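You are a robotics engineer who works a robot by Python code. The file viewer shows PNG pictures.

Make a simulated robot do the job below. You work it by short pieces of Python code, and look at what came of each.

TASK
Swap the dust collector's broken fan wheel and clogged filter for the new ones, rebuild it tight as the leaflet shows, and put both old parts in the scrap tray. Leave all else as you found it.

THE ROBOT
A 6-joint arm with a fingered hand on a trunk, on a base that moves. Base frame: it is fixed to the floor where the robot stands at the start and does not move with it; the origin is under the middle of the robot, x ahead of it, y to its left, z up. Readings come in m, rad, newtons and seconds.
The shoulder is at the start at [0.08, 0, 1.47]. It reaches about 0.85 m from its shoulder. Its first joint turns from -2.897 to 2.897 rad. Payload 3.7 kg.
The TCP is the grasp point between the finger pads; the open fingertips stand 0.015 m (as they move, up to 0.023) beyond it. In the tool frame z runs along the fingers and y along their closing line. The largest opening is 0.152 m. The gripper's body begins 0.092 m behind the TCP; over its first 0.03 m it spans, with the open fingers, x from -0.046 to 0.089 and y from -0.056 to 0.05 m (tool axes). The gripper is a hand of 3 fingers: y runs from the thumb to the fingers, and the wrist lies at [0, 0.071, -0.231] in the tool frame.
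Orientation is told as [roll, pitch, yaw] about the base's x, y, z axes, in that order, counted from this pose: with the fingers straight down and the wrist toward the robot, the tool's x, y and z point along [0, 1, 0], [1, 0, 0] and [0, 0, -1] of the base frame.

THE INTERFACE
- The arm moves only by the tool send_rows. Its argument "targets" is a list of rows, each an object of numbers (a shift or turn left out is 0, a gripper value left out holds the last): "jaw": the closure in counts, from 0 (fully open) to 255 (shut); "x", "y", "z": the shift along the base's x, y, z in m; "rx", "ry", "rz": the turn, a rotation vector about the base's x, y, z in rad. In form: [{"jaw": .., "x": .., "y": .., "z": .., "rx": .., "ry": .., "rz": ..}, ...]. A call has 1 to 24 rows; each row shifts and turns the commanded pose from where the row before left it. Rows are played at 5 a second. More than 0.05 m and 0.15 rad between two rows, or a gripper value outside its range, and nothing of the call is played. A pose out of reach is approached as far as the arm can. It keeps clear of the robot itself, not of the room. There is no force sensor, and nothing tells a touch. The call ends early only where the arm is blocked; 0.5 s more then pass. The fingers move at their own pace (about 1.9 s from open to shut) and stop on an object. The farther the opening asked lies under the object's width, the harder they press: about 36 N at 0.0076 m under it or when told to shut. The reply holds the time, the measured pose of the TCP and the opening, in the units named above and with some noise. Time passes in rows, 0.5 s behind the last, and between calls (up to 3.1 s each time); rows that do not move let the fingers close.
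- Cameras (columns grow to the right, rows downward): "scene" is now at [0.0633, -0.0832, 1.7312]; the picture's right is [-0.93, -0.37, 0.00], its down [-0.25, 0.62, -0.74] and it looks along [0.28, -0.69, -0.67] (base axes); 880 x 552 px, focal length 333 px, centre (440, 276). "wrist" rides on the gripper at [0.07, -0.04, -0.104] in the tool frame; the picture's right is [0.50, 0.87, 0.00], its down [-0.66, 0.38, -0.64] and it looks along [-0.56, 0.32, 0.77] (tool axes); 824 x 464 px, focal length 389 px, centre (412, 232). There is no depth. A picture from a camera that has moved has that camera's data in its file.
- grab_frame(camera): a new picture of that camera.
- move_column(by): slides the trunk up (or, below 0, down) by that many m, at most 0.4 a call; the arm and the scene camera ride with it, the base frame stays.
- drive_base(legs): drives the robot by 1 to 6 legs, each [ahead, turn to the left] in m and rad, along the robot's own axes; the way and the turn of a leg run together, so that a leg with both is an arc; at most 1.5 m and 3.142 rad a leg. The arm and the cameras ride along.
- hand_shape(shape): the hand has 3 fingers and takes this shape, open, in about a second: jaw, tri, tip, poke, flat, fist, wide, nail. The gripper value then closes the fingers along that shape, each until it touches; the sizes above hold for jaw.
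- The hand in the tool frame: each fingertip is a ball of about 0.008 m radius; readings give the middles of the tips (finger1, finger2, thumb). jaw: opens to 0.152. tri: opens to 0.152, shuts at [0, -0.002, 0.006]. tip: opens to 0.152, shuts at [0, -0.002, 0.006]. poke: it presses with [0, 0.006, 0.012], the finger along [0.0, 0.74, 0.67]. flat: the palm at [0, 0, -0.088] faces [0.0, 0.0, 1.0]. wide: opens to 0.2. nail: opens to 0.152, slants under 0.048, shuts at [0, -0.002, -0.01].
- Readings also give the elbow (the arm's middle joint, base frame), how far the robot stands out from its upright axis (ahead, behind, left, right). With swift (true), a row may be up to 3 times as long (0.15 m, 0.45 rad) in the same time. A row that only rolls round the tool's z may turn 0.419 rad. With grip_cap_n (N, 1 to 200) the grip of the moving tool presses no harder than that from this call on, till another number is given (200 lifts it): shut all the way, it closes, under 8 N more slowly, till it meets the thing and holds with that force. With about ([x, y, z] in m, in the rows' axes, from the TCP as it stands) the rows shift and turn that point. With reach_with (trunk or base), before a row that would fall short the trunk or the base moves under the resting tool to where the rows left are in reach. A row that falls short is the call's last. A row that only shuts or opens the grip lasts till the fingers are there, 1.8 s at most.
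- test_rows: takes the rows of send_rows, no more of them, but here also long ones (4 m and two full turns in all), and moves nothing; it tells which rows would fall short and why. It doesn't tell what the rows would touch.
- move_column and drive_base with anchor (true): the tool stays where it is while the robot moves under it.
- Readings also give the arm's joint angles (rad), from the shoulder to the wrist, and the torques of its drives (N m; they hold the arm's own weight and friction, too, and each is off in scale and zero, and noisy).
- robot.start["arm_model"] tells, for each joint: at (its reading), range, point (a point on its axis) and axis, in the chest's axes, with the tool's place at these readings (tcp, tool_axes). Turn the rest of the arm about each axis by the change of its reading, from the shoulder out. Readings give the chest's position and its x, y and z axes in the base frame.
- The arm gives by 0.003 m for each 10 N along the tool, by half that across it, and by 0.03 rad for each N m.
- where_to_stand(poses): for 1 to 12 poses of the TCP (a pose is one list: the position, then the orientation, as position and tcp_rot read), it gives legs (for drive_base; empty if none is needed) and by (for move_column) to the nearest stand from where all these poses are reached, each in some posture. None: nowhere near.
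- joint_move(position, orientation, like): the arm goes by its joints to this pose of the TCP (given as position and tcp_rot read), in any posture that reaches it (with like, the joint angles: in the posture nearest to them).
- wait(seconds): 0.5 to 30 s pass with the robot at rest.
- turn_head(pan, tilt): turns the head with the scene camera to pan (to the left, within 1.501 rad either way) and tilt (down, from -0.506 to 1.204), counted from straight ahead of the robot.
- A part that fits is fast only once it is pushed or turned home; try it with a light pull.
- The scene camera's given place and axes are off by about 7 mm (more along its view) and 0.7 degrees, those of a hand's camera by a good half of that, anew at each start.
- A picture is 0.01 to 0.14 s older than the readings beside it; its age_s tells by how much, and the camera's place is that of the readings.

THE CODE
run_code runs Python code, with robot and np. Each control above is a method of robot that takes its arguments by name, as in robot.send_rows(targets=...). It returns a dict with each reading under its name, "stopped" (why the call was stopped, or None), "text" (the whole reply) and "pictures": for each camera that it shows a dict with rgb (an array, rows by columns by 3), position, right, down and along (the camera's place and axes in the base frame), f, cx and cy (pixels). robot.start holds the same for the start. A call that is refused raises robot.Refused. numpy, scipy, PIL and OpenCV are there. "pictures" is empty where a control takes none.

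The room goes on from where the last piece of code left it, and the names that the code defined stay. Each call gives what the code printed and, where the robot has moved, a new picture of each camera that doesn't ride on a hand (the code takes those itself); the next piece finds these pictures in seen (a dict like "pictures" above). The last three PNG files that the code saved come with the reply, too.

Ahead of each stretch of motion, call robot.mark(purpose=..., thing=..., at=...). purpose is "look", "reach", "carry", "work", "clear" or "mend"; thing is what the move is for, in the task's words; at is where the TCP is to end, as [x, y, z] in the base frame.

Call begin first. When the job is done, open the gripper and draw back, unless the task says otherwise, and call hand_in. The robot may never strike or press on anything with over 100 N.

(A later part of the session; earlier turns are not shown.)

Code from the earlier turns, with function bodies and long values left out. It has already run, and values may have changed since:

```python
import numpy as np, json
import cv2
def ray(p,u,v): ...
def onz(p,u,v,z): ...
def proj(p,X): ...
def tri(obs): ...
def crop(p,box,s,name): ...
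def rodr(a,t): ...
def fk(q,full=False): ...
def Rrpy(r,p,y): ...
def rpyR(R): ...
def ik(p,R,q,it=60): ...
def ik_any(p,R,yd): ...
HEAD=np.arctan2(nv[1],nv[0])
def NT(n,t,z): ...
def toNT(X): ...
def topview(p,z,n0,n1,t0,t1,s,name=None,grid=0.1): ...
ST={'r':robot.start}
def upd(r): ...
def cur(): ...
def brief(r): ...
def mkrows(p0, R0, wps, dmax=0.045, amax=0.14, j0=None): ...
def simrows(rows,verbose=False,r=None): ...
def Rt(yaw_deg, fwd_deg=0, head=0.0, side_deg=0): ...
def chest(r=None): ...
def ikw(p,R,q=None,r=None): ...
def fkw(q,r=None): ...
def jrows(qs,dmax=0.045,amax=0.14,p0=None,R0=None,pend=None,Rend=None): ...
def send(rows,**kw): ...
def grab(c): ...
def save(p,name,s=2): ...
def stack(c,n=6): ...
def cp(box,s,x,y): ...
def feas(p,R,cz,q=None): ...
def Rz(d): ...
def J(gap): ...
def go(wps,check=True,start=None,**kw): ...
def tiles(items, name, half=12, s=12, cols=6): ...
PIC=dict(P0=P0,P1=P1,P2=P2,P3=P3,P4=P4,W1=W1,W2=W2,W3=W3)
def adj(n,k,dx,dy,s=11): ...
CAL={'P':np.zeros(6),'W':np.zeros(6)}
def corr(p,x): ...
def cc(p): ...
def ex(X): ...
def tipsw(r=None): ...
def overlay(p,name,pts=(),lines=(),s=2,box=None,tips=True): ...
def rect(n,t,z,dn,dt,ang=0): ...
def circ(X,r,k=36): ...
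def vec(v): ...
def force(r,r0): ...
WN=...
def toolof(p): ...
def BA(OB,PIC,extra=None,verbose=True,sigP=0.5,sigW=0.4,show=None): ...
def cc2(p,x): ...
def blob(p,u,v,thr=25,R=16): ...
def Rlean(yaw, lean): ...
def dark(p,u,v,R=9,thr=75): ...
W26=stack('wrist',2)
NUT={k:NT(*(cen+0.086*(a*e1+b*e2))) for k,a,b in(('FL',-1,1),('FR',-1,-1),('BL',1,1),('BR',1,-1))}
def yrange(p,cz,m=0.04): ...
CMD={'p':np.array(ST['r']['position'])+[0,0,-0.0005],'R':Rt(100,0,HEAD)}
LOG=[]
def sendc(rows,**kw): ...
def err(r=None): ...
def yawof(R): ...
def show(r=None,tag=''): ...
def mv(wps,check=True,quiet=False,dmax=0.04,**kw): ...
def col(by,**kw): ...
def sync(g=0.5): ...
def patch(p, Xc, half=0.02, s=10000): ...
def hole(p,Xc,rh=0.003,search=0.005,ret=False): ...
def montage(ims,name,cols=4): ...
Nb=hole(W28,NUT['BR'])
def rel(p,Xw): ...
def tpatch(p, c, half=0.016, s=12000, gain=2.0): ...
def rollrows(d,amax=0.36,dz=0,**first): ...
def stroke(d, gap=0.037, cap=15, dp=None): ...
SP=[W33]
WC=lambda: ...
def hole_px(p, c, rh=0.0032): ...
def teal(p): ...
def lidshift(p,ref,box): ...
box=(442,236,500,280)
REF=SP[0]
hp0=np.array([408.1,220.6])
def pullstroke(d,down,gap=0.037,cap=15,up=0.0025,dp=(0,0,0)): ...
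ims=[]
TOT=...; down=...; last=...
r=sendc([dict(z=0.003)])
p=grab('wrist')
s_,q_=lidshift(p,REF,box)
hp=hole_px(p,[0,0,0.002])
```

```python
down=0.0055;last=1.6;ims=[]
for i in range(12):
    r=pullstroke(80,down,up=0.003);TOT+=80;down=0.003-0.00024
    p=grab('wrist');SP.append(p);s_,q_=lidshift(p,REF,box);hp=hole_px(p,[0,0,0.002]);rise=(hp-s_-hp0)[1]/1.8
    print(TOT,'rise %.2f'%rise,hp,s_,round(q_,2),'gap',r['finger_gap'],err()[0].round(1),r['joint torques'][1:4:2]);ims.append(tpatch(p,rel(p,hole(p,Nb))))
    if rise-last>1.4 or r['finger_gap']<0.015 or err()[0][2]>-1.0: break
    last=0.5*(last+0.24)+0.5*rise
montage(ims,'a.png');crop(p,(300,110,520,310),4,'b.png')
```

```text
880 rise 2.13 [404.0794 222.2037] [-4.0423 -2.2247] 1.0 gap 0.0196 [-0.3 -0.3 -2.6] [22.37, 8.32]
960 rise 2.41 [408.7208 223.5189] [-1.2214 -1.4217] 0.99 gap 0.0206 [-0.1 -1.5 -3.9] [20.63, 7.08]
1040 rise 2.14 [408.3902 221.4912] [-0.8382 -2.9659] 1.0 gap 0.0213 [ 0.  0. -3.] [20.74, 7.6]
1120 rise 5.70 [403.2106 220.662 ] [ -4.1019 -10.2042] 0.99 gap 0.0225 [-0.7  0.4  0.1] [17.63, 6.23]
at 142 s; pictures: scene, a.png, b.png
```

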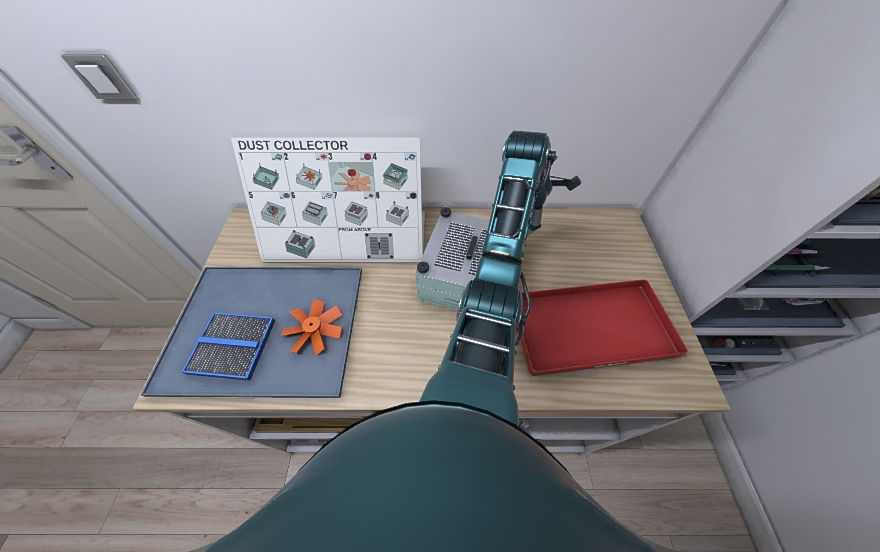

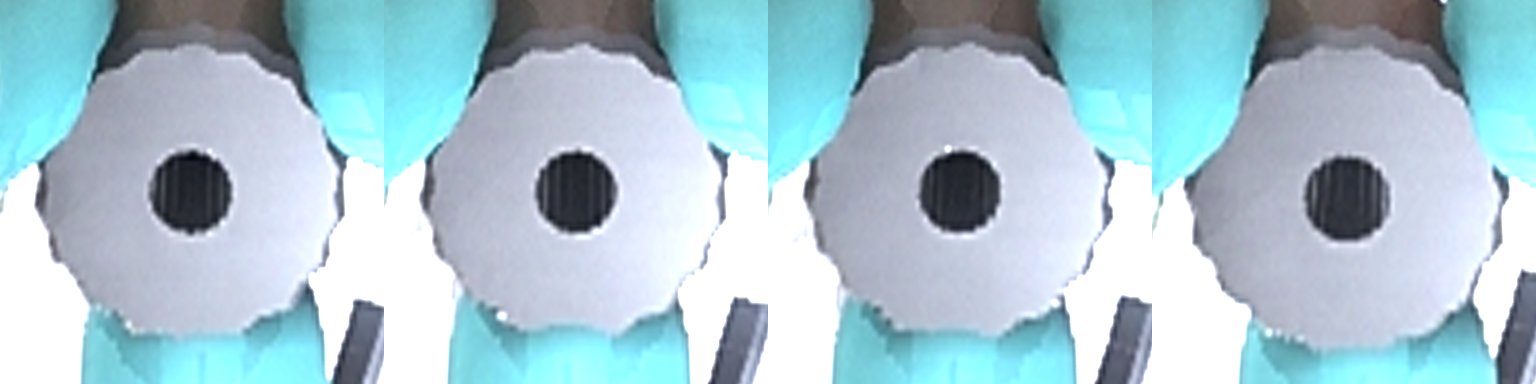

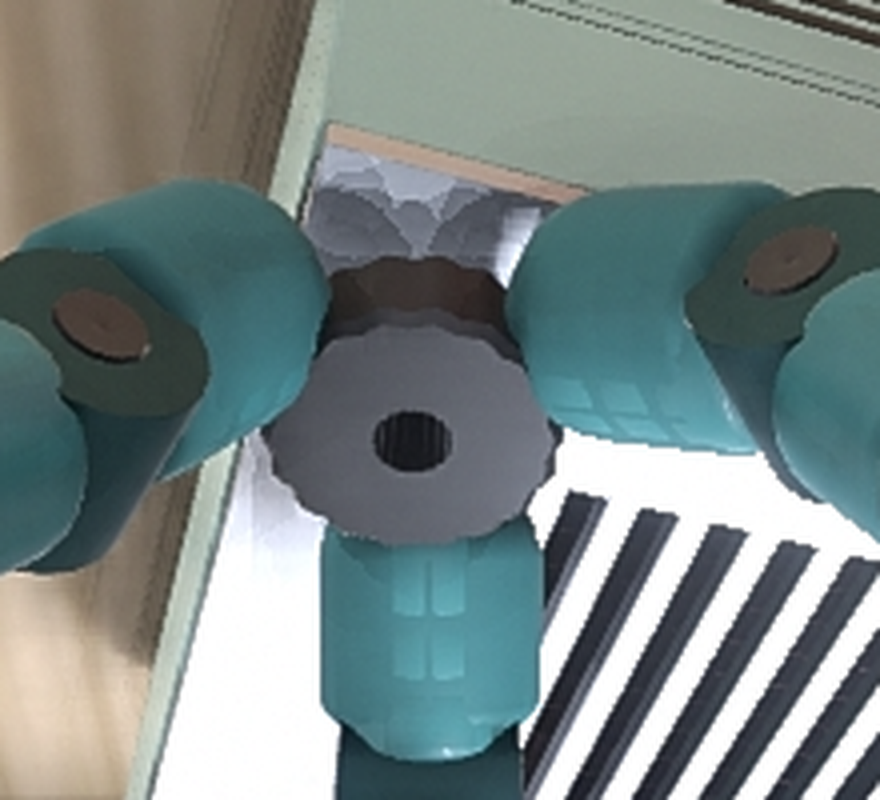

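```python
PARK={'BR':NT(0.79,0.115,0),'BL':NT(0.79,0.052,0)}
robot.mark(purpose='carry',thing='rear right lid nut',at=list(map(float,PARK['BR']+[0,0,0.85])))
p0=CMD['p'].copy()
r=mv([dict(p=p0+[0,0,0.012],n=2),dict(p=p0+NT(-0.005,0.005,0.035),n=1)],quiet=True)
W34=grab('wrist')
r=mv([dict(p=NT(0.82,-0.2,1.01),R=Rt(152,0,HEAD)),dict(p=NT(0.79,-0.02,0.99),R=Rt(156,0,HEAD)),dict(p=NT(0.79,0.08,0.93),R=Rt(160,0,HEAD)),dict(p=PARK['BR']+[0,0,0.868],n=3)],dmax=0.045)
W35=grab('wrist');save(W34,'a.png',1.5);save(W35,'b.png',1.5)
```

```text
t 146.7 NT [0.7905 0.1147 0.8682] yaw 159.8 err mm [ 0.5 -0.3  0.2] deg [ 0.2 -0.  -0.2] gap 0.0229 tau [0.42, 16.09, -0.47, 6.23, -0.39, 0.44, -0.21]
at 147 s; pictures: scene, a.png, b.png
```

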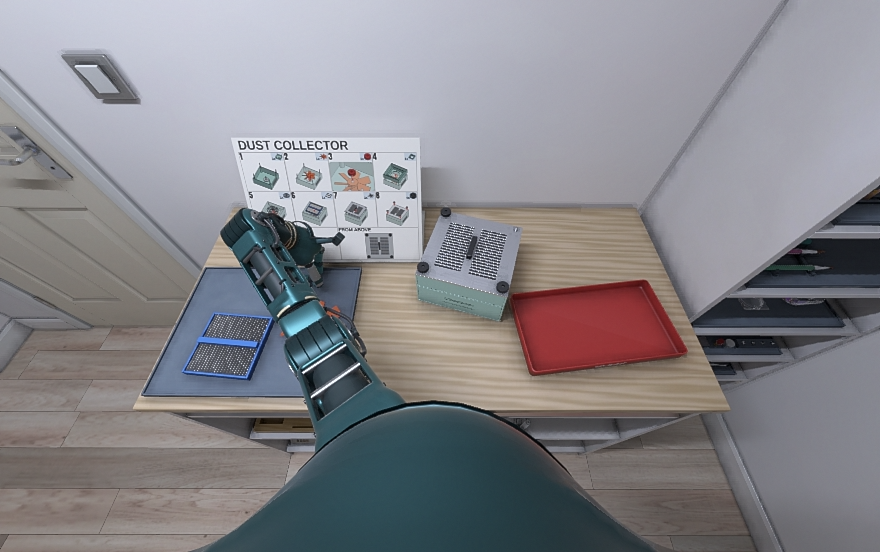

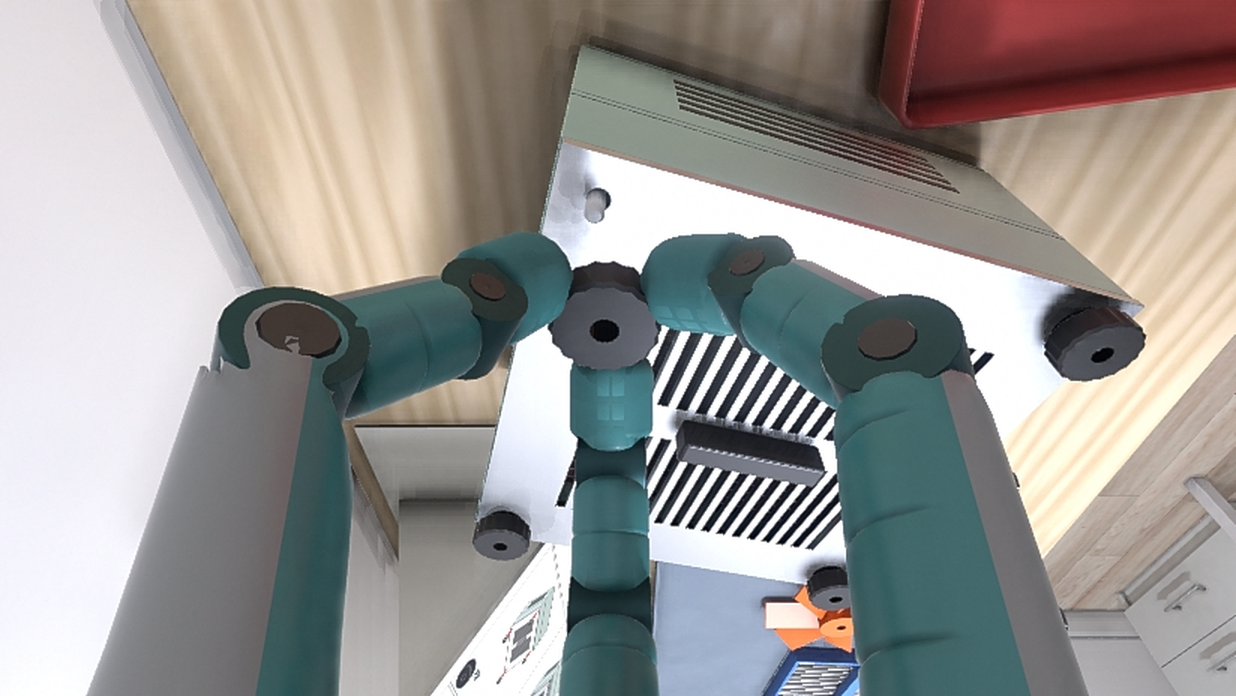

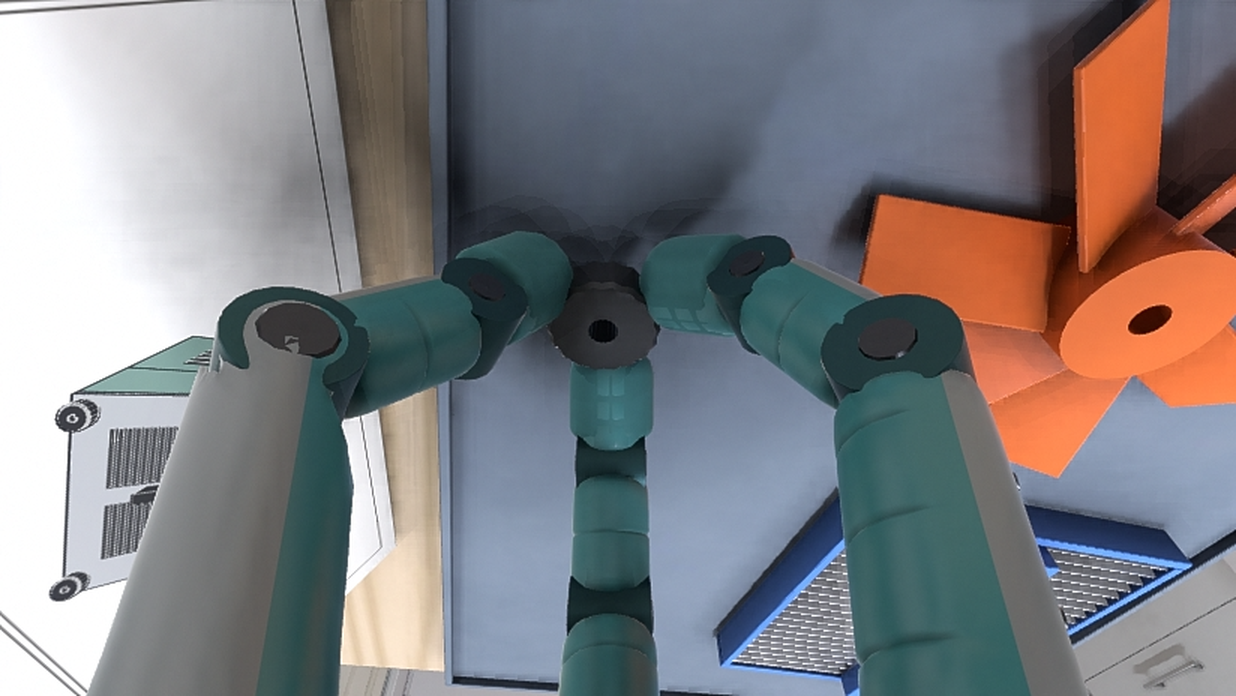

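```python
PIC.update(W26=W26,W34=W34,W35=W35)
r=mv([dict(p=PARK['BR']+[0,0,0.855],n=1),dict(p=PARK['BR']+[0,0,0.848],n=2)])
W36=grab('wrist')
```

```text
t 148.0 NT [0.7921 0.1146 0.8525] yaw 159.8 err mm [ 2.1 -0.4  4.5] deg [-0.  -0.5 -0.2] gap 0.0231 tau [1.05, 11.84, -0.37, 3.93, -0.25, 0.3, -0.24]
at 148 s; pictures: scene
```

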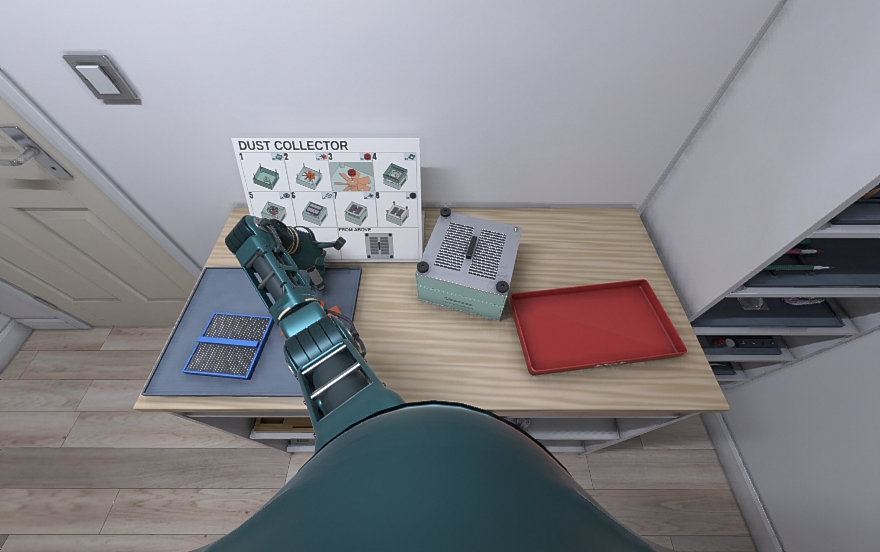

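```python
ZM=0.8525
def relw(p,Xguess,**kw):
    # nut place from a picture, tied to the commanded pose (the picture's own pose is noisy)
    h=hole(p,Xguess,**kw);t,R=toolof(p);return h,h-t
def letgo(up=0.004,gap=0.04):
    return sendc([dict(z=up),dict(jaw=J(gap))])
robot.mark(purpose='clear',thing='rear right lid nut',at=list(map(float,PARK['BR']+[0,0,0.9])))
letgo()
r=mv([dict(p=PARK['BR']+[0,0,0.885],n=2)],quiet=True);W37=grab('wrist')
h,d=relw(W37,PARK['BR']+[0,0,0.851]);PARKED={'BR':h};print('parked',toNT(h))
Nb=NUT['BL']+NT(0.001,0,0);print(yrange(Nb+[0,0,0.002],1.28,0.03))
robot.mark(purpose='reach',thing='rear left lid nut',at=[float(Nb[0]),float(Nb[1]),0.9625])
r=mv([dict(p=NT(0.79,0.07,0.95),R=Rt(155,0,HEAD)),dict(p=NT(0.82,-0.06,1.0),R=Rt(140,0,HEAD)),dict(p=NT(0.89,-0.18,1.0),R=Rt(115,0,HEAD)),dict(p=[Nb[0],Nb[1],0.985],R=Rt(104,0,HEAD))],dmax=0.045)
W38=grab('wrist');h,d=relw(W38,Nb);print(toNT(h),toNT(CMD['p']+d))
save(W37,'a.png',1);overlay(W38,'b.png',pts=[h],lines=[circ(h,0.013)],s=1.5)
```

```text
parked [0.7948 0.1162 0.851 ]
(102, 168, 66)
 t 153.5 NT [ 0.9171 -0.2069  0.9818] yaw 103.6 err mm [-1.5 -1.5 -3.2] deg [-0.2  0.1 -0.4] gap 0.0387 tau [-0.31, 18.39, -0.1, 6.1, -0.59, 0.42, -0.14]
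[ 0.9194 -0.2043  0.9599] [ 0.9194 -0.2021  0.9639]
at 153 s; pictures: scene, a.png, b.png
```

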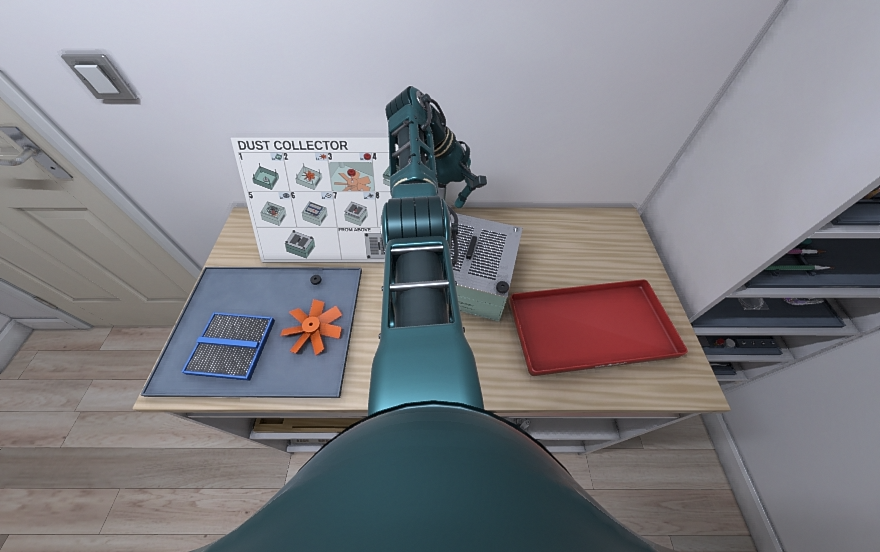

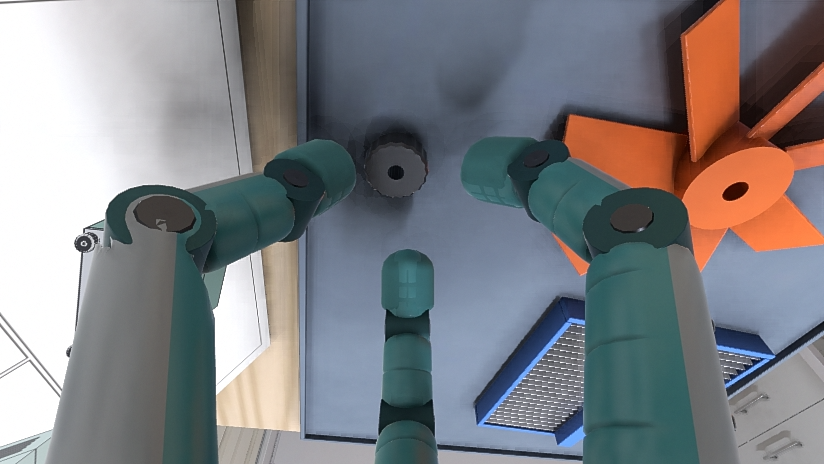

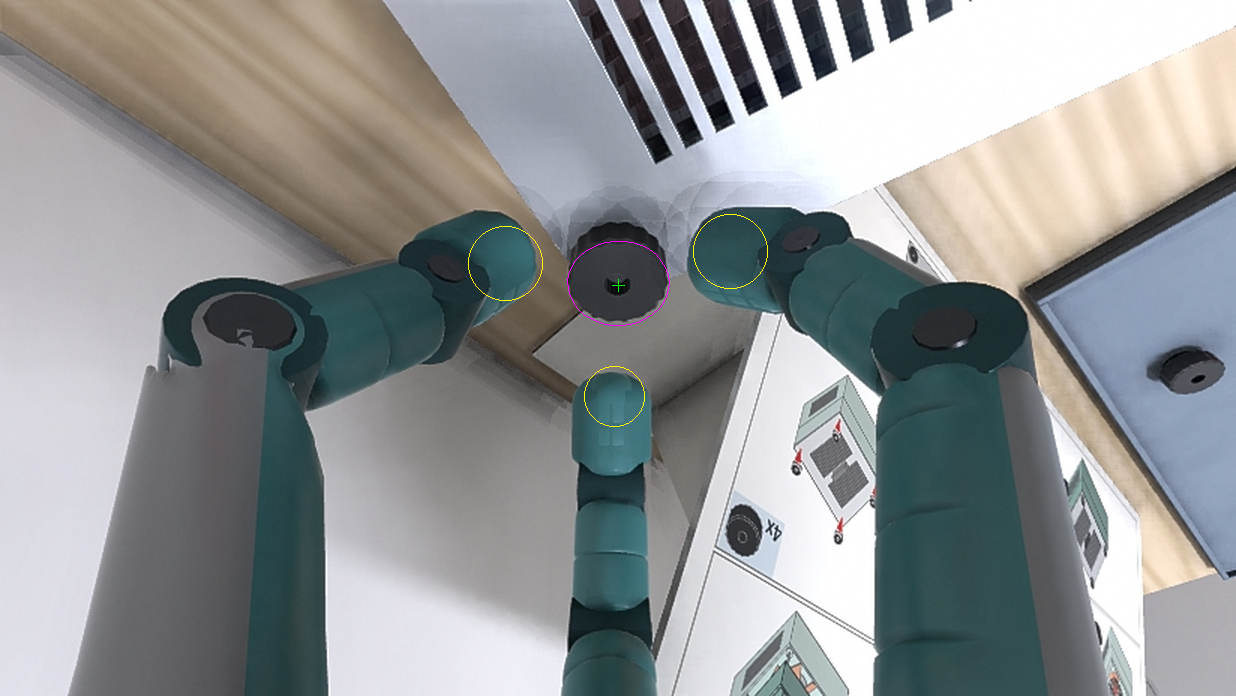

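```python
def nutrel(p,zt=0.001,rh=0.0032):
    t,R=toolof(p);h=hole(p,t+R@np.array([0,0,zt]),rh=rh,search=0.006);return h-t,h
def turn_strokes(d,n,tot,dz_per_deg,first_open=True,cap=15,gap=0.037,zt=0.001,gmin=0.015,center=True):
    ims=[];dp=np.zeros(3);acc=np.zeros(3)
    for i in range(n):
        rows=[]
        if first_open or i>0:
            rows+=[dict(jaw=J(gap))]+rollrows(-d)
            acc+=dp+[0,0,dz_per_deg*d]
            if np.linalg.norm(acc)>0.0007: rows+=[vec(acc)];acc=np.zeros(3)
        rows+=[dict(jaw=255)]+rollrows(d)
        r=sendc(rows,grip_cap_n=cap);tot+=d
        p=grab('wrist');dd,h=nutrel(p,zt);e=err()[0]
        print(tot,'rel',(toNT(dd)*1000).round(1)[:2],'err',e.round(1),'gap',r['finger_gap'],'z',r['position'][2],'tau',r['joint torques'])
        ims.append(tpatch(p,rel(p,h)).resize((256,256)))
        dp=0.25*NT(e[0],e[1],0)/1000 if center and np.hypot(*e[:2])>1.8 else np.zeros(3)
        if r['finger_gap']<gmin or r['finger_gap']>0.032: print('GRIP LOST?');break
    montage(ims,'a.png',cols=6);crop(p,(300,110,520,310),3,'b.png')
    return tot
Nb=NT(0.919,-0.2048,0.9599);NUT['BL']=Nb
r=mv([dict(p=[Nb[0],Nb[1],0.9635],R=Rt(103,0,HEAD),n=3)])
robot.mark(purpose='work',thing='rear left lid nut',at=[float(Nb[0]),float(Nb[1]),0.9635])
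TOT=turn_strokes(65,4,0,0.001/360*0.8,first_open=False)
```

```text
t 154.5 NT [ 0.919  -0.2068  0.9612] yaw 103.3 err mm [ 0.  -2.  -2.3] deg [-0.2  0.1  0.3] gap 0.0385 tau [1.16, 17.75, -0.15, 4.76, -0.5, 0.48, -0.1]
65 rel [-5.7  1. ] err [ 2.9 -0.2 -2.4] gap 0.0184 z 0.9611 tau [0.24, 14.73, -0.37, 4.7, -0.11, -0.95, -0.64]
130 rel [-1.1 -1.3] err [-1.4  0.9 -0.2] gap 0.0191 z 0.9634 tau [1.22, 16.6, -0.23, 6.06, -0.26, 0.88, -0.23]
195 rel [-1.2 -2.2] err [-0.9  2.  -0. ] gap 0.0225 z 0.9636 tau [2.36, 17.71, -0.16, 6.63, -0.83, 0.88, -0.5]
260 rel [-1.3 -0.5] err [-1.4  1.4 -1. ] gap 0.0185 z 0.9626 tau [0.92, 17.86, -0.39, 6.49, -0.31, 1.04, -0.17]
at 170 s; pictures: scene, a.png, b.png
```

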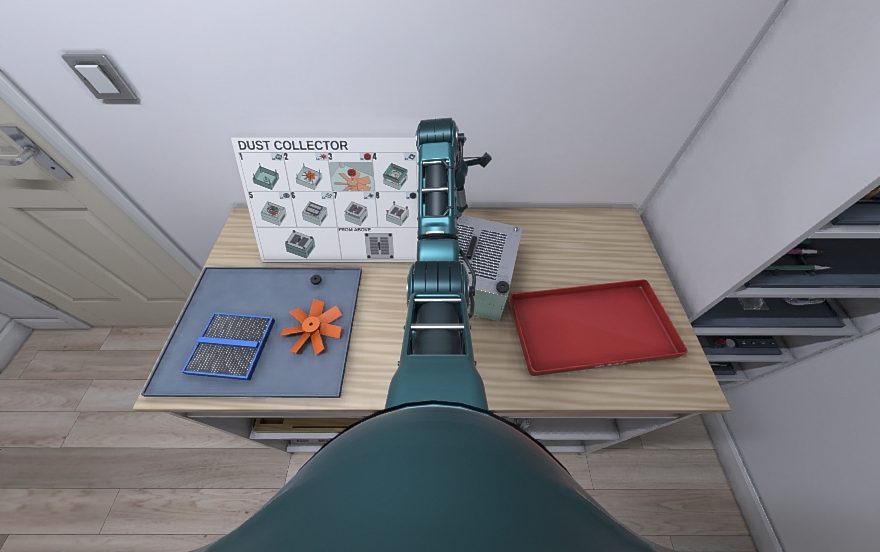

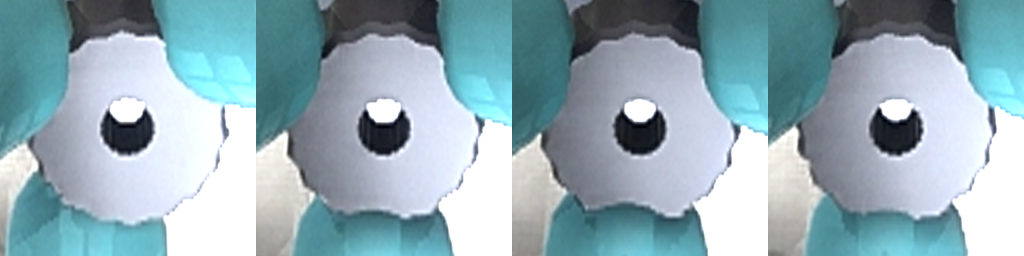

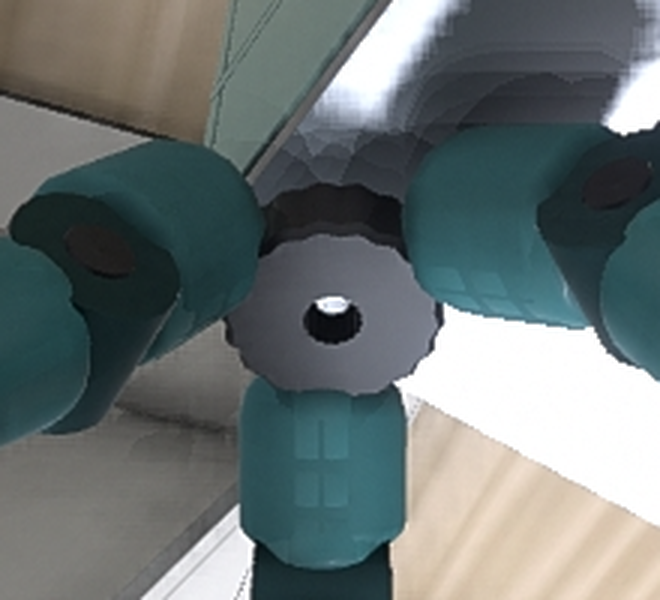

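```python
TOT=turn_strokes(65,13,TOT,0.001/360*0.8,zt=0.0005)
def pulltest(up=0.004):
    p1=grab('wrist');z0=ST['r']['position'][2];e0=err()[0][2]
    r=sendc([dict(z=up)]);p2=grab('wrist')
    s_,q_=lidshift(p2,p1,(370,130,450,165));hp=hole_px(p2,[0,0,0.001])-hole_px(p1,[0,0,0.001])
    print('pull: lid shift',s_,round(q_,2),'hole shift',hp,'dz',round(r['position'][2]-z0,4),'err',e0.round(1),err()[0].round(1),'tau',r['joint torques'],'gap',r['finger_gap'])
    return (hp-s_)[1]/1.8
print(pulltest())
```

```text
325 rel [-1.7 -1.5] err [-0.1  1.8 -2.2] gap 0.02 z 0.9614 tau [2.26, 17.57, -0.11, 6.3, -0.73, 1.1, -0.46]
390 rel [-2.  -0.1] err [-0.3  0.8 -0.6] gap 0.0186 z 0.963 tau [1.21, 19.68, -0.35, 7.55, -0.35, 1.85, -0.28]
455 rel [-1.4 -2.1] err [-0.2  1.7 -0.7] gap 0.021 z 0.9629 tau [2.57, 18.2, -0.07, 6.64, -0.85, 1.59, -0.49]
520 rel [-2.1 -1.3] err [-1.   1.5 -1.3] gap 0.0173 z 0.9629 tau [1.26, 18.0, -0.25, 5.85, -0.41, 0.99, -0.28]
585 rel [-1.7 -0.9] err [-1.4  1.1 -1. ] gap 0.0213 z 0.9632 tau [1.69, 18.33, -0.24, 6.8, -0.58, 1.48, -0.41]
650 rel [-0.3 -0.5] err [-2.4  0.3 -1.2] gap 0.0211 z 0.963 tau [2.03, 19.9, -0.32, 7.21, -0.92, 2.08, -0.41]
715 rel [-1.1 -1.7] err [-0.5  0.9 -0.8] gap 0.0195 z 0.9639 tau [2.26, 18.01, -0.17, 6.77, -0.83, 0.9, -0.52]
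780 rel [-1.3 -0.1] err [-0.3 -0.5 -1.2] gap 0.0201 z 0.9635 tau [0.58, 19.98, -0.42, 6.77, -0.18, 1.27, -0.22]
845 rel [-2.  -1.1] err [ 0.2  0.2 -1.7] gap 0.0191 z 0.963 tau [1.4, 17.61, -0.16, 6.28, -0.39, 0.72, -0.32]
910 rel [-1.6 -0.8] err [-0.6  0.9 -0.8] gap 0.0203 z 0.9639 tau [1.34, 17.46, -0.26, 6.44, -0.34, 0.89, -0.37]
975 rel [0.  0.2] err [-1.8  0.5  0.1] gap 0.0204 z 0.9648 tau [0.88, 19.45, -0.29, 6.44, -0.41, 1.73, -0.3]
1040 rel [-1.3 -1.3] err [-0.6  1.4 -0.7] gap 0.0199 z 0.9647 tau [0.9, 16.9, -0.05, 5.98, -0.29, 0.43, -0.31]
1105 rel [-0.7  0.6] err [-0.7 -1.7 -2.1] gap 0.0186 z 0.9633 tau [-0.34, 20.47, -0.33, 6.88, 0.09, 1.78, -0.14]
pull: lid shift [-0.1963 -1.0068] 1.0 hole shift [-0.5645 -0.87  ] dz 0.0002 err -2.1 [-0.8 -1.6 -5.9] tau [-1.76, 21.11, -0.31, 8.26, 0.4, 1.73, 0.06] gap 0.0186
0.0760047633243409
at 231 s; pictures: scene, a.png, b.png
```

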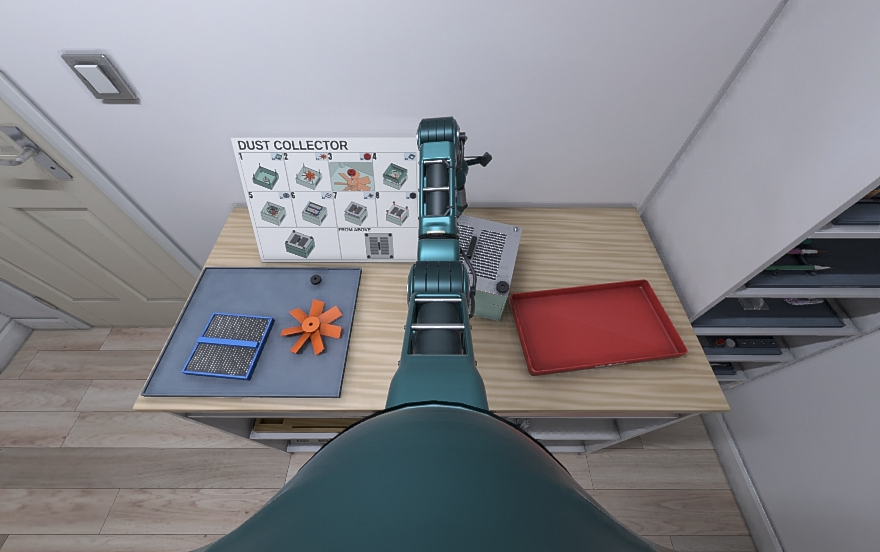

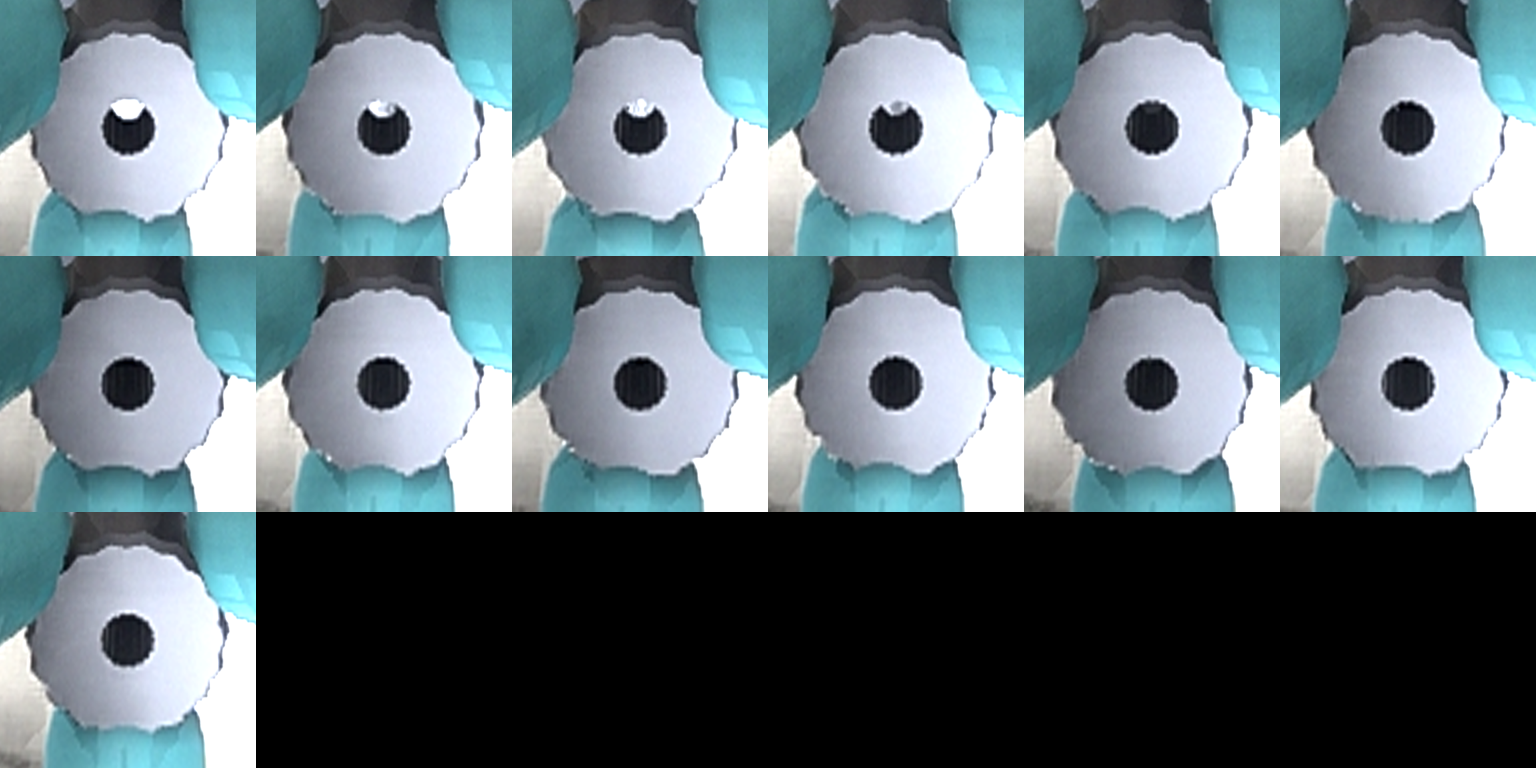

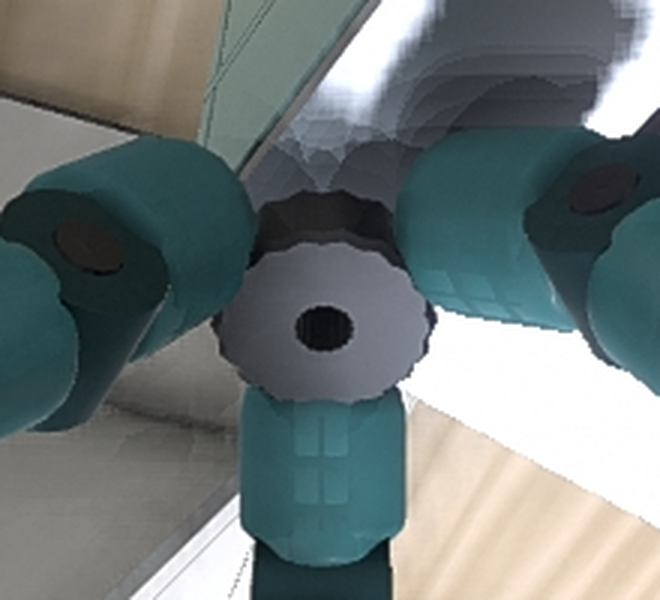

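```python
def freeup(d,down,nmax=5,cap=15,up=0.004):
    for i in range(nmax):
        rows=[dict(jaw=J(0.037)),dict(z=-down)]+rollrows(-d)+[dict(jaw=255)]+rollrows(d)
        r=sendc(rows,grip_cap_n=cap);k=pulltest(up);down=up;print('rise on pull',k)
        if k>1.5 and r['finger_gap']>0.015: return True
    return False
ok=freeup(65,0.004);print(ok)
crop(grab('wrist'),(300,110,520,310),3,'b.png')
```

```text
pull: lid shift [-0.728  -0.0616] 0.97 hole shift [0.2827 0.0708] dz 0.0027 err -0.8 [ 0.4  0.3 -2.1] tau [-0.04, 18.55, -0.31, 6.14, -0.2, 1.15, -0.13] gap 0.0196
rise on pull 0.07359712533370397
pull: lid shift [-1.8257 -1.9501] 0.97 hole shift [ 0.2086 -1.1679] dz 0.0026 err 0.5 [-0.4 -1.  -0.9] tau [-0.97, 18.6, -0.29, 6.28, 0.19, 0.85, -0.04] gap 0.0181
rise on pull 0.43454048774977294
pull: lid shift [-2.1401 -2.3219] 0.87 hole shift [0.2136 0.2567] dz 0.0031 err -1.1 [-0.7 -1.1 -2. ] tau [-0.17, 18.16, -0.2, 5.69, -0.08, 0.74, -0.14] gap 0.0215
rise on pull 1.4325818504482868
pull: lid shift [-2.0517 -2.9728] 0.86 hole shift [-0.4403 -0.3734] dz 0.004 err -1.6 [-0.6  0.2 -1.6] tau [-1.14, 18.78, -0.2, 5.83, 0.23, 1.03, 0.05] gap 0.0195
rise on pull 1.4440977512742532
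pull: lid shift [-1.8131 -3.9624] 0.82 hole shift [0.2791 0.0634] dz 0.004 err -0.8 [-0.3  0.3 -0.8] tau [-0.26, 17.97, -0.11, 5.91, -0.12, 0.76, -0.21] gap 0.0194
rise on pull 2.2365434962579736
True
at 257 s; pictures: scene, b.png
```

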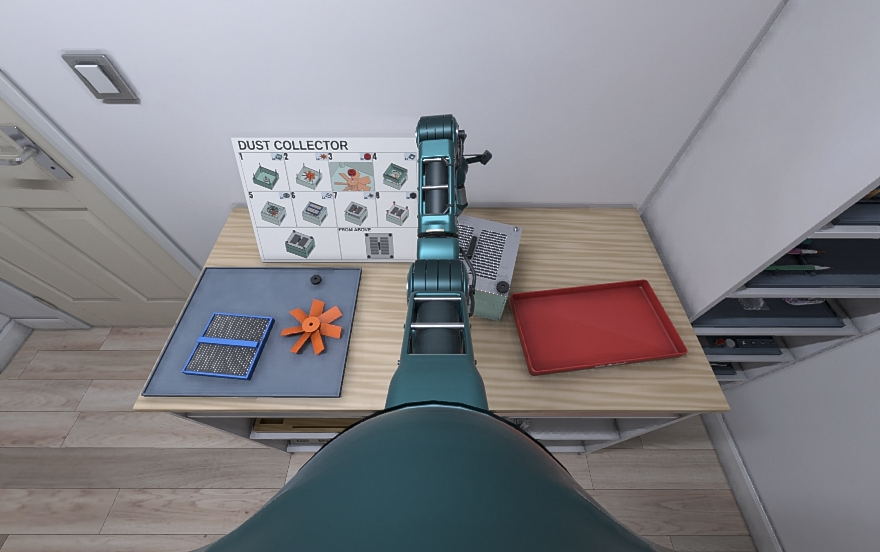

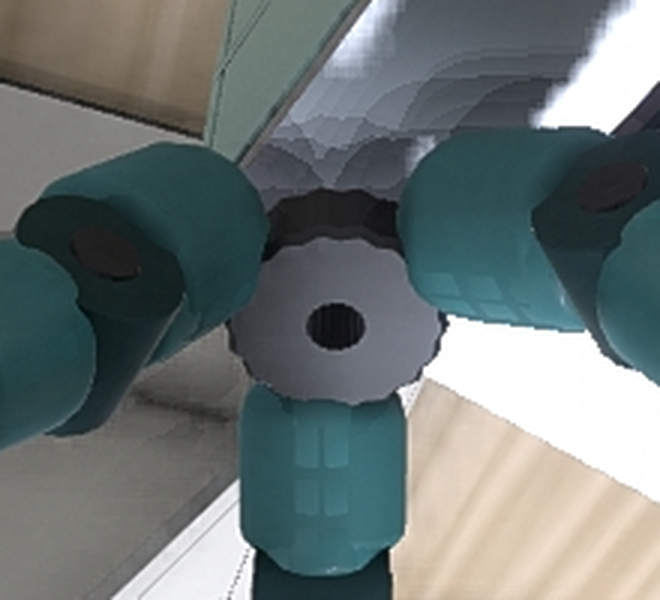

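```python
robot.mark(purpose='carry',thing='rear left lid nut',at=list(map(float,PARK['BL']+[0,0,ZM])))
p0=CMD['p'].copy()
r=mv([dict(p=p0+[0,0,0.012],n=2),dict(p=p0+NT(-0.008,0.005,0.033),n=1),dict(p=NT(0.84,-0.11,1.0),R=Rt(166,0,HEAD)),dict(p=NT(0.80,-0.01,0.975),R=Rt(163,0,HEAD)),dict(p=NT(0.79,0.045,0.92),R=Rt(160,0,HEAD)),dict(p=PARK['BL']+[0,0,0.866],n=2),dict(p=PARK['BL']+[0,0,ZM-0.001],n=3)],dmax=0.045)
print(r['finger_gap']);W39=grab('wrist');save(W39,'a.png',1)
assert r['finger_gap']>0.015
robot.mark(purpose='clear',thing='rear left lid nut',at=list(map(float,PARK['BL']+[0,0,0.885])))
letgo(0.002)
r=mv([dict(p=PARK['BL']+[0,0,0.885],n=2)],quiet=True);W40=grab('wrist')
h,d=relw(W40,PARK['BL']+[0,0,0.851]);PARKED['BL']=h;print('parked',toNT(h));save(W40,'b.png',1)
Nb=NUT['FL']
robot.mark(purpose='reach',thing='front left lid nut',at=[float(Nb[0]),float(Nb[1]),0.9625])
r=col(0.195)
print(yrange(Nb+[0,0,0.002],r['chest position'][2],0.03),yrange(NUT['FR']+[0,0,0.002],r['chest position'][2],0.03))
```

```text
t 261.1 NT [0.7895 0.0526 0.8533] yaw 160.0 err mm [-0.5  0.6  1.8] deg [-0.  -0.3 -0. ] gap 0.0195 tau [-0.46, 11.8, -0.31, 4.33, -0.17, 0.59, -0.07]
0.0195
parked [0.7876 0.0544 0.851 ]
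col t 266.6 NT [0.7895 0.0515 1.0779] yaw 159.8 err mm [-0.5 -0.5 -2.1] deg [-0.2 -0.1 -0.2] gap 0.0392 tau [-0.12, 15.49, -0.25, 5.77, -0.37, 0.54, -0.2]
chest 1.4729
(72, 174, 102) (57, 153, 96)
at 267 s; pictures: scene, a.png, b.png
```

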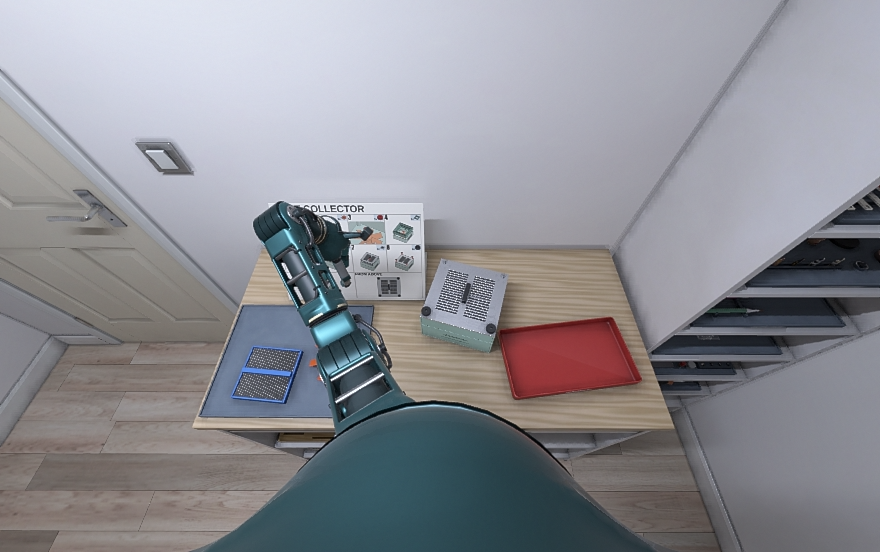

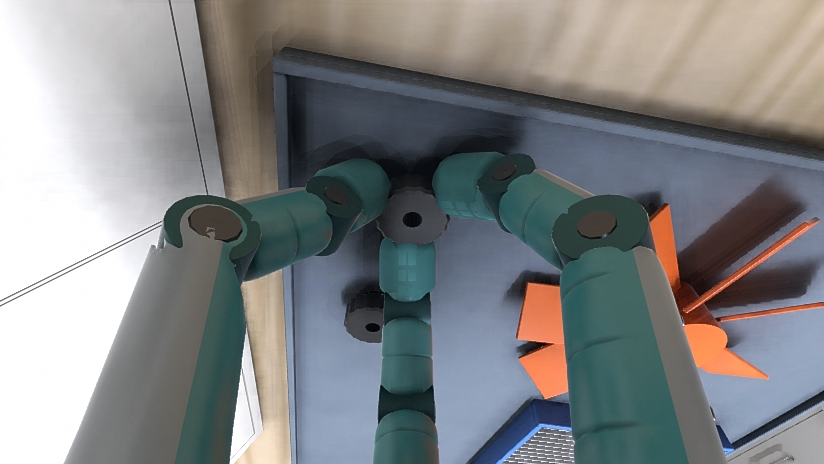

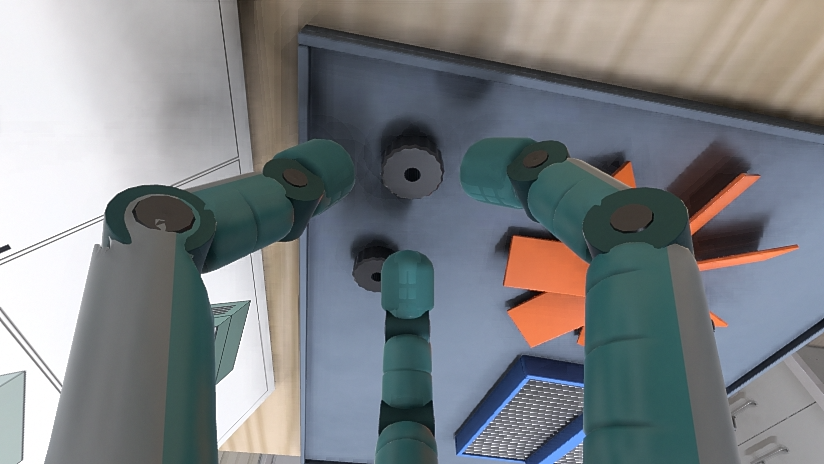

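```python
CMD['p'][2]-=0.0015
r=mv([dict(p=NT(0.765,-0.08,1.03),R=Rt(125,0,HEAD),n=4,a=0.149),dict(p=[Nb[0],Nb[1],0.995],R=Rt(88,0,HEAD),a=0.149),dict(p=[Nb[0],Nb[1],0.985],R=Rt(82,0,HEAD),n=2)])
W41=grab('wrist');h,d=relw(W41,Nb);print(toNT(h),toNT(CMD['p']+d));overlay(W41,'b.png',pts=[h],lines=[circ(h,0.013)],s=1.5)
```

```text
t 269.5 NT [ 0.7522 -0.1559  0.9859] yaw 82.0 err mm [-1.1 -1.4  0.9] deg [-0.1 -0.2 -0. ] gap 0.0392 tau [-0.01, 13.42, -0.22, 5.07, -0.53, 0.16, -0.21]
[ 0.7535 -0.1556  0.9599] [ 0.7542 -0.1543  0.9617]
at 269 s; pictures: scene, b.png
```

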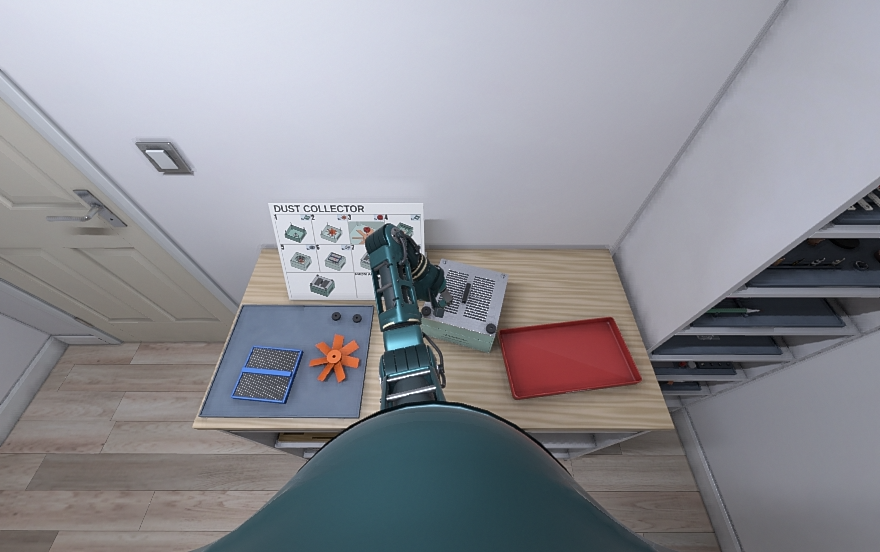

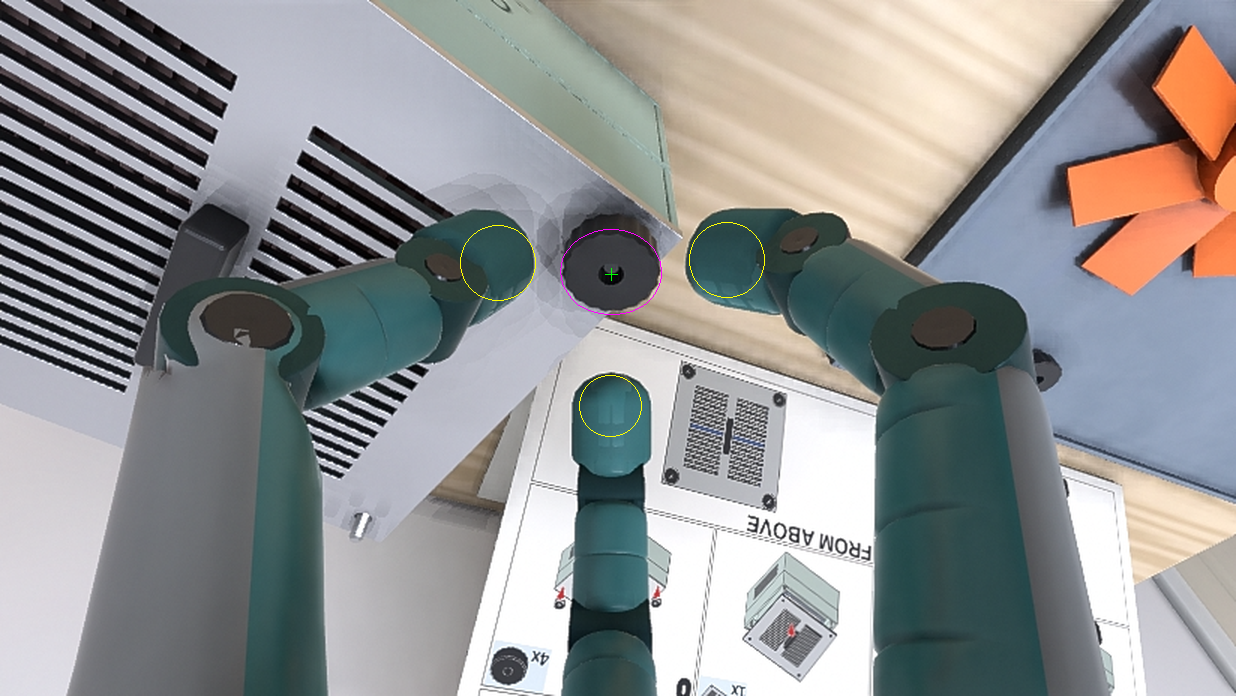

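```python
def isfree(up=0.004):
    z0=toolof(grab('wrist'))[0][2];e0=err()[0][2]
    r=sendc([dict(z=up)]);e=err()[0][2]
    print('pull: err',round(e0,1),round(e,1),'tau',r['joint torques'],'gap',r['finger_gap']);return (e-e0)>-2.0 and e>-3.2
def first_stroke(d,cap=15):
    r=sendc([dict(jaw=255),dict(),dict()]+rollrows(d*0.3,amax=0.2)+rollrows(d*0.7),grip_cap_n=cap);show(r)
    p=grab('wrist');dd,h=nutrel(p);print('rel',(toNT(dd)*1000).round(1));return d
Nb=NT(0.7538,-0.1548,0.9599);NUT['FL']=Nb
r=mv([dict(p=[Nb[0],Nb[1],0.9625],R=Rt(74,0,HEAD),n=3)])
robot.mark(purpose='work',thing='front left lid nut',at=[float(Nb[0]),float(Nb[1]),0.9635])
TOT=first_stroke(99)
TOT=turn_strokes(99,10,TOT,0.001/360*0.8,zt=0.0005)
print(isfree())
```

```text
t 270.5 NT [ 0.7519 -0.1554  0.9628] yaw 73.9 err mm [-1.9 -0.6  0.3] deg [-0.3  0.1 -0.1] gap 0.0392 tau [0.21, 13.62, -0.19, 5.46, -0.38, 0.08, -0.19]
 t 273.8 NT [ 0.7528 -0.157   0.9622] yaw 173.2 err mm [-1.  -2.2 -0.3] deg [-0.1 -0.5  0.2] gap 0.0188 tau [-1.0, 10.83, -0.37, 7.47, 0.61, 0.88, 0.01]
rel [-0.6  1.2 -1. ]
198 rel [-0.  -0.1] err [-0.9 -1.7  1.9] gap 0.0217 z 0.9644 tau [-1.14, 12.36, -0.41, 7.81, 0.61, 1.7, 0.11]
297 rel [ 0.6 -0.5] err [-0.8 -0.6  2.4] gap 0.0213 z 0.9649 tau [0.5, 10.44, -0.36, 6.81, -0.17, 1.11, -0.19]
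396 rel [ 0.2 -0.2] err [-0.7 -1.   0.1] gap 0.0224 z 0.9633 tau [0.11, 12.48, -0.27, 7.82, -0.05, 1.11, -0.18]
495 rel [-1.1 -1.3] err [0.2 0.  1.8] gap 0.0207 z 0.965 tau [0.64, 8.88, -0.24, 5.71, -0.31, -0.12, -0.34]
594 rel [-1.1 -1.5] err [0.2 0.2 2. ] gap 0.0214 z 0.9652 tau [0.46, 9.08, -0.28, 6.42, -0.08, 0.3, -0.26]
693 rel [-0.7 -0.1] err [ 0.4 -0.4  1.8] gap 0.0208 z 0.965 tau [0.04, 10.59, -0.38, 6.75, 0.09, 0.65, -0.17]
792 rel [-0.4 -0.1] err [-0.5 -1.8  1.4] gap 0.0227 z 0.9654 tau [-0.81, 9.12, -0.21, 6.37, 0.4, 0.64, -0.07]
891 rel [0.5 0.2] err [-0.5 -2.   1.5] gap 0.022 z 0.9655 tau [-0.14, 10.47, -0.23, 6.69, 0.2, 1.09, -0.1]
990 rel [-0.2 -0.3] err [-0.7  0.2  2.4] gap 0.0221 z 0.9669 tau [-0.1, 9.93, -0.17, 6.9, 0.13, 0.58, -0.19]
1089 rel [-0.5 -1.8] err [0.5 1.2 2.3] gap 0.0201 z 0.9668 tau [1.77, 10.06, -0.29, 6.47, -1.0, 0.32, -0.56]
pull: err 2.3 -1.5 tau [1.11, 12.41, -0.21, 8.34, -0.63, 0.88, -0.31] gap 0.0201
False
at 324 s; pictures: scene, a.png, b.png
```

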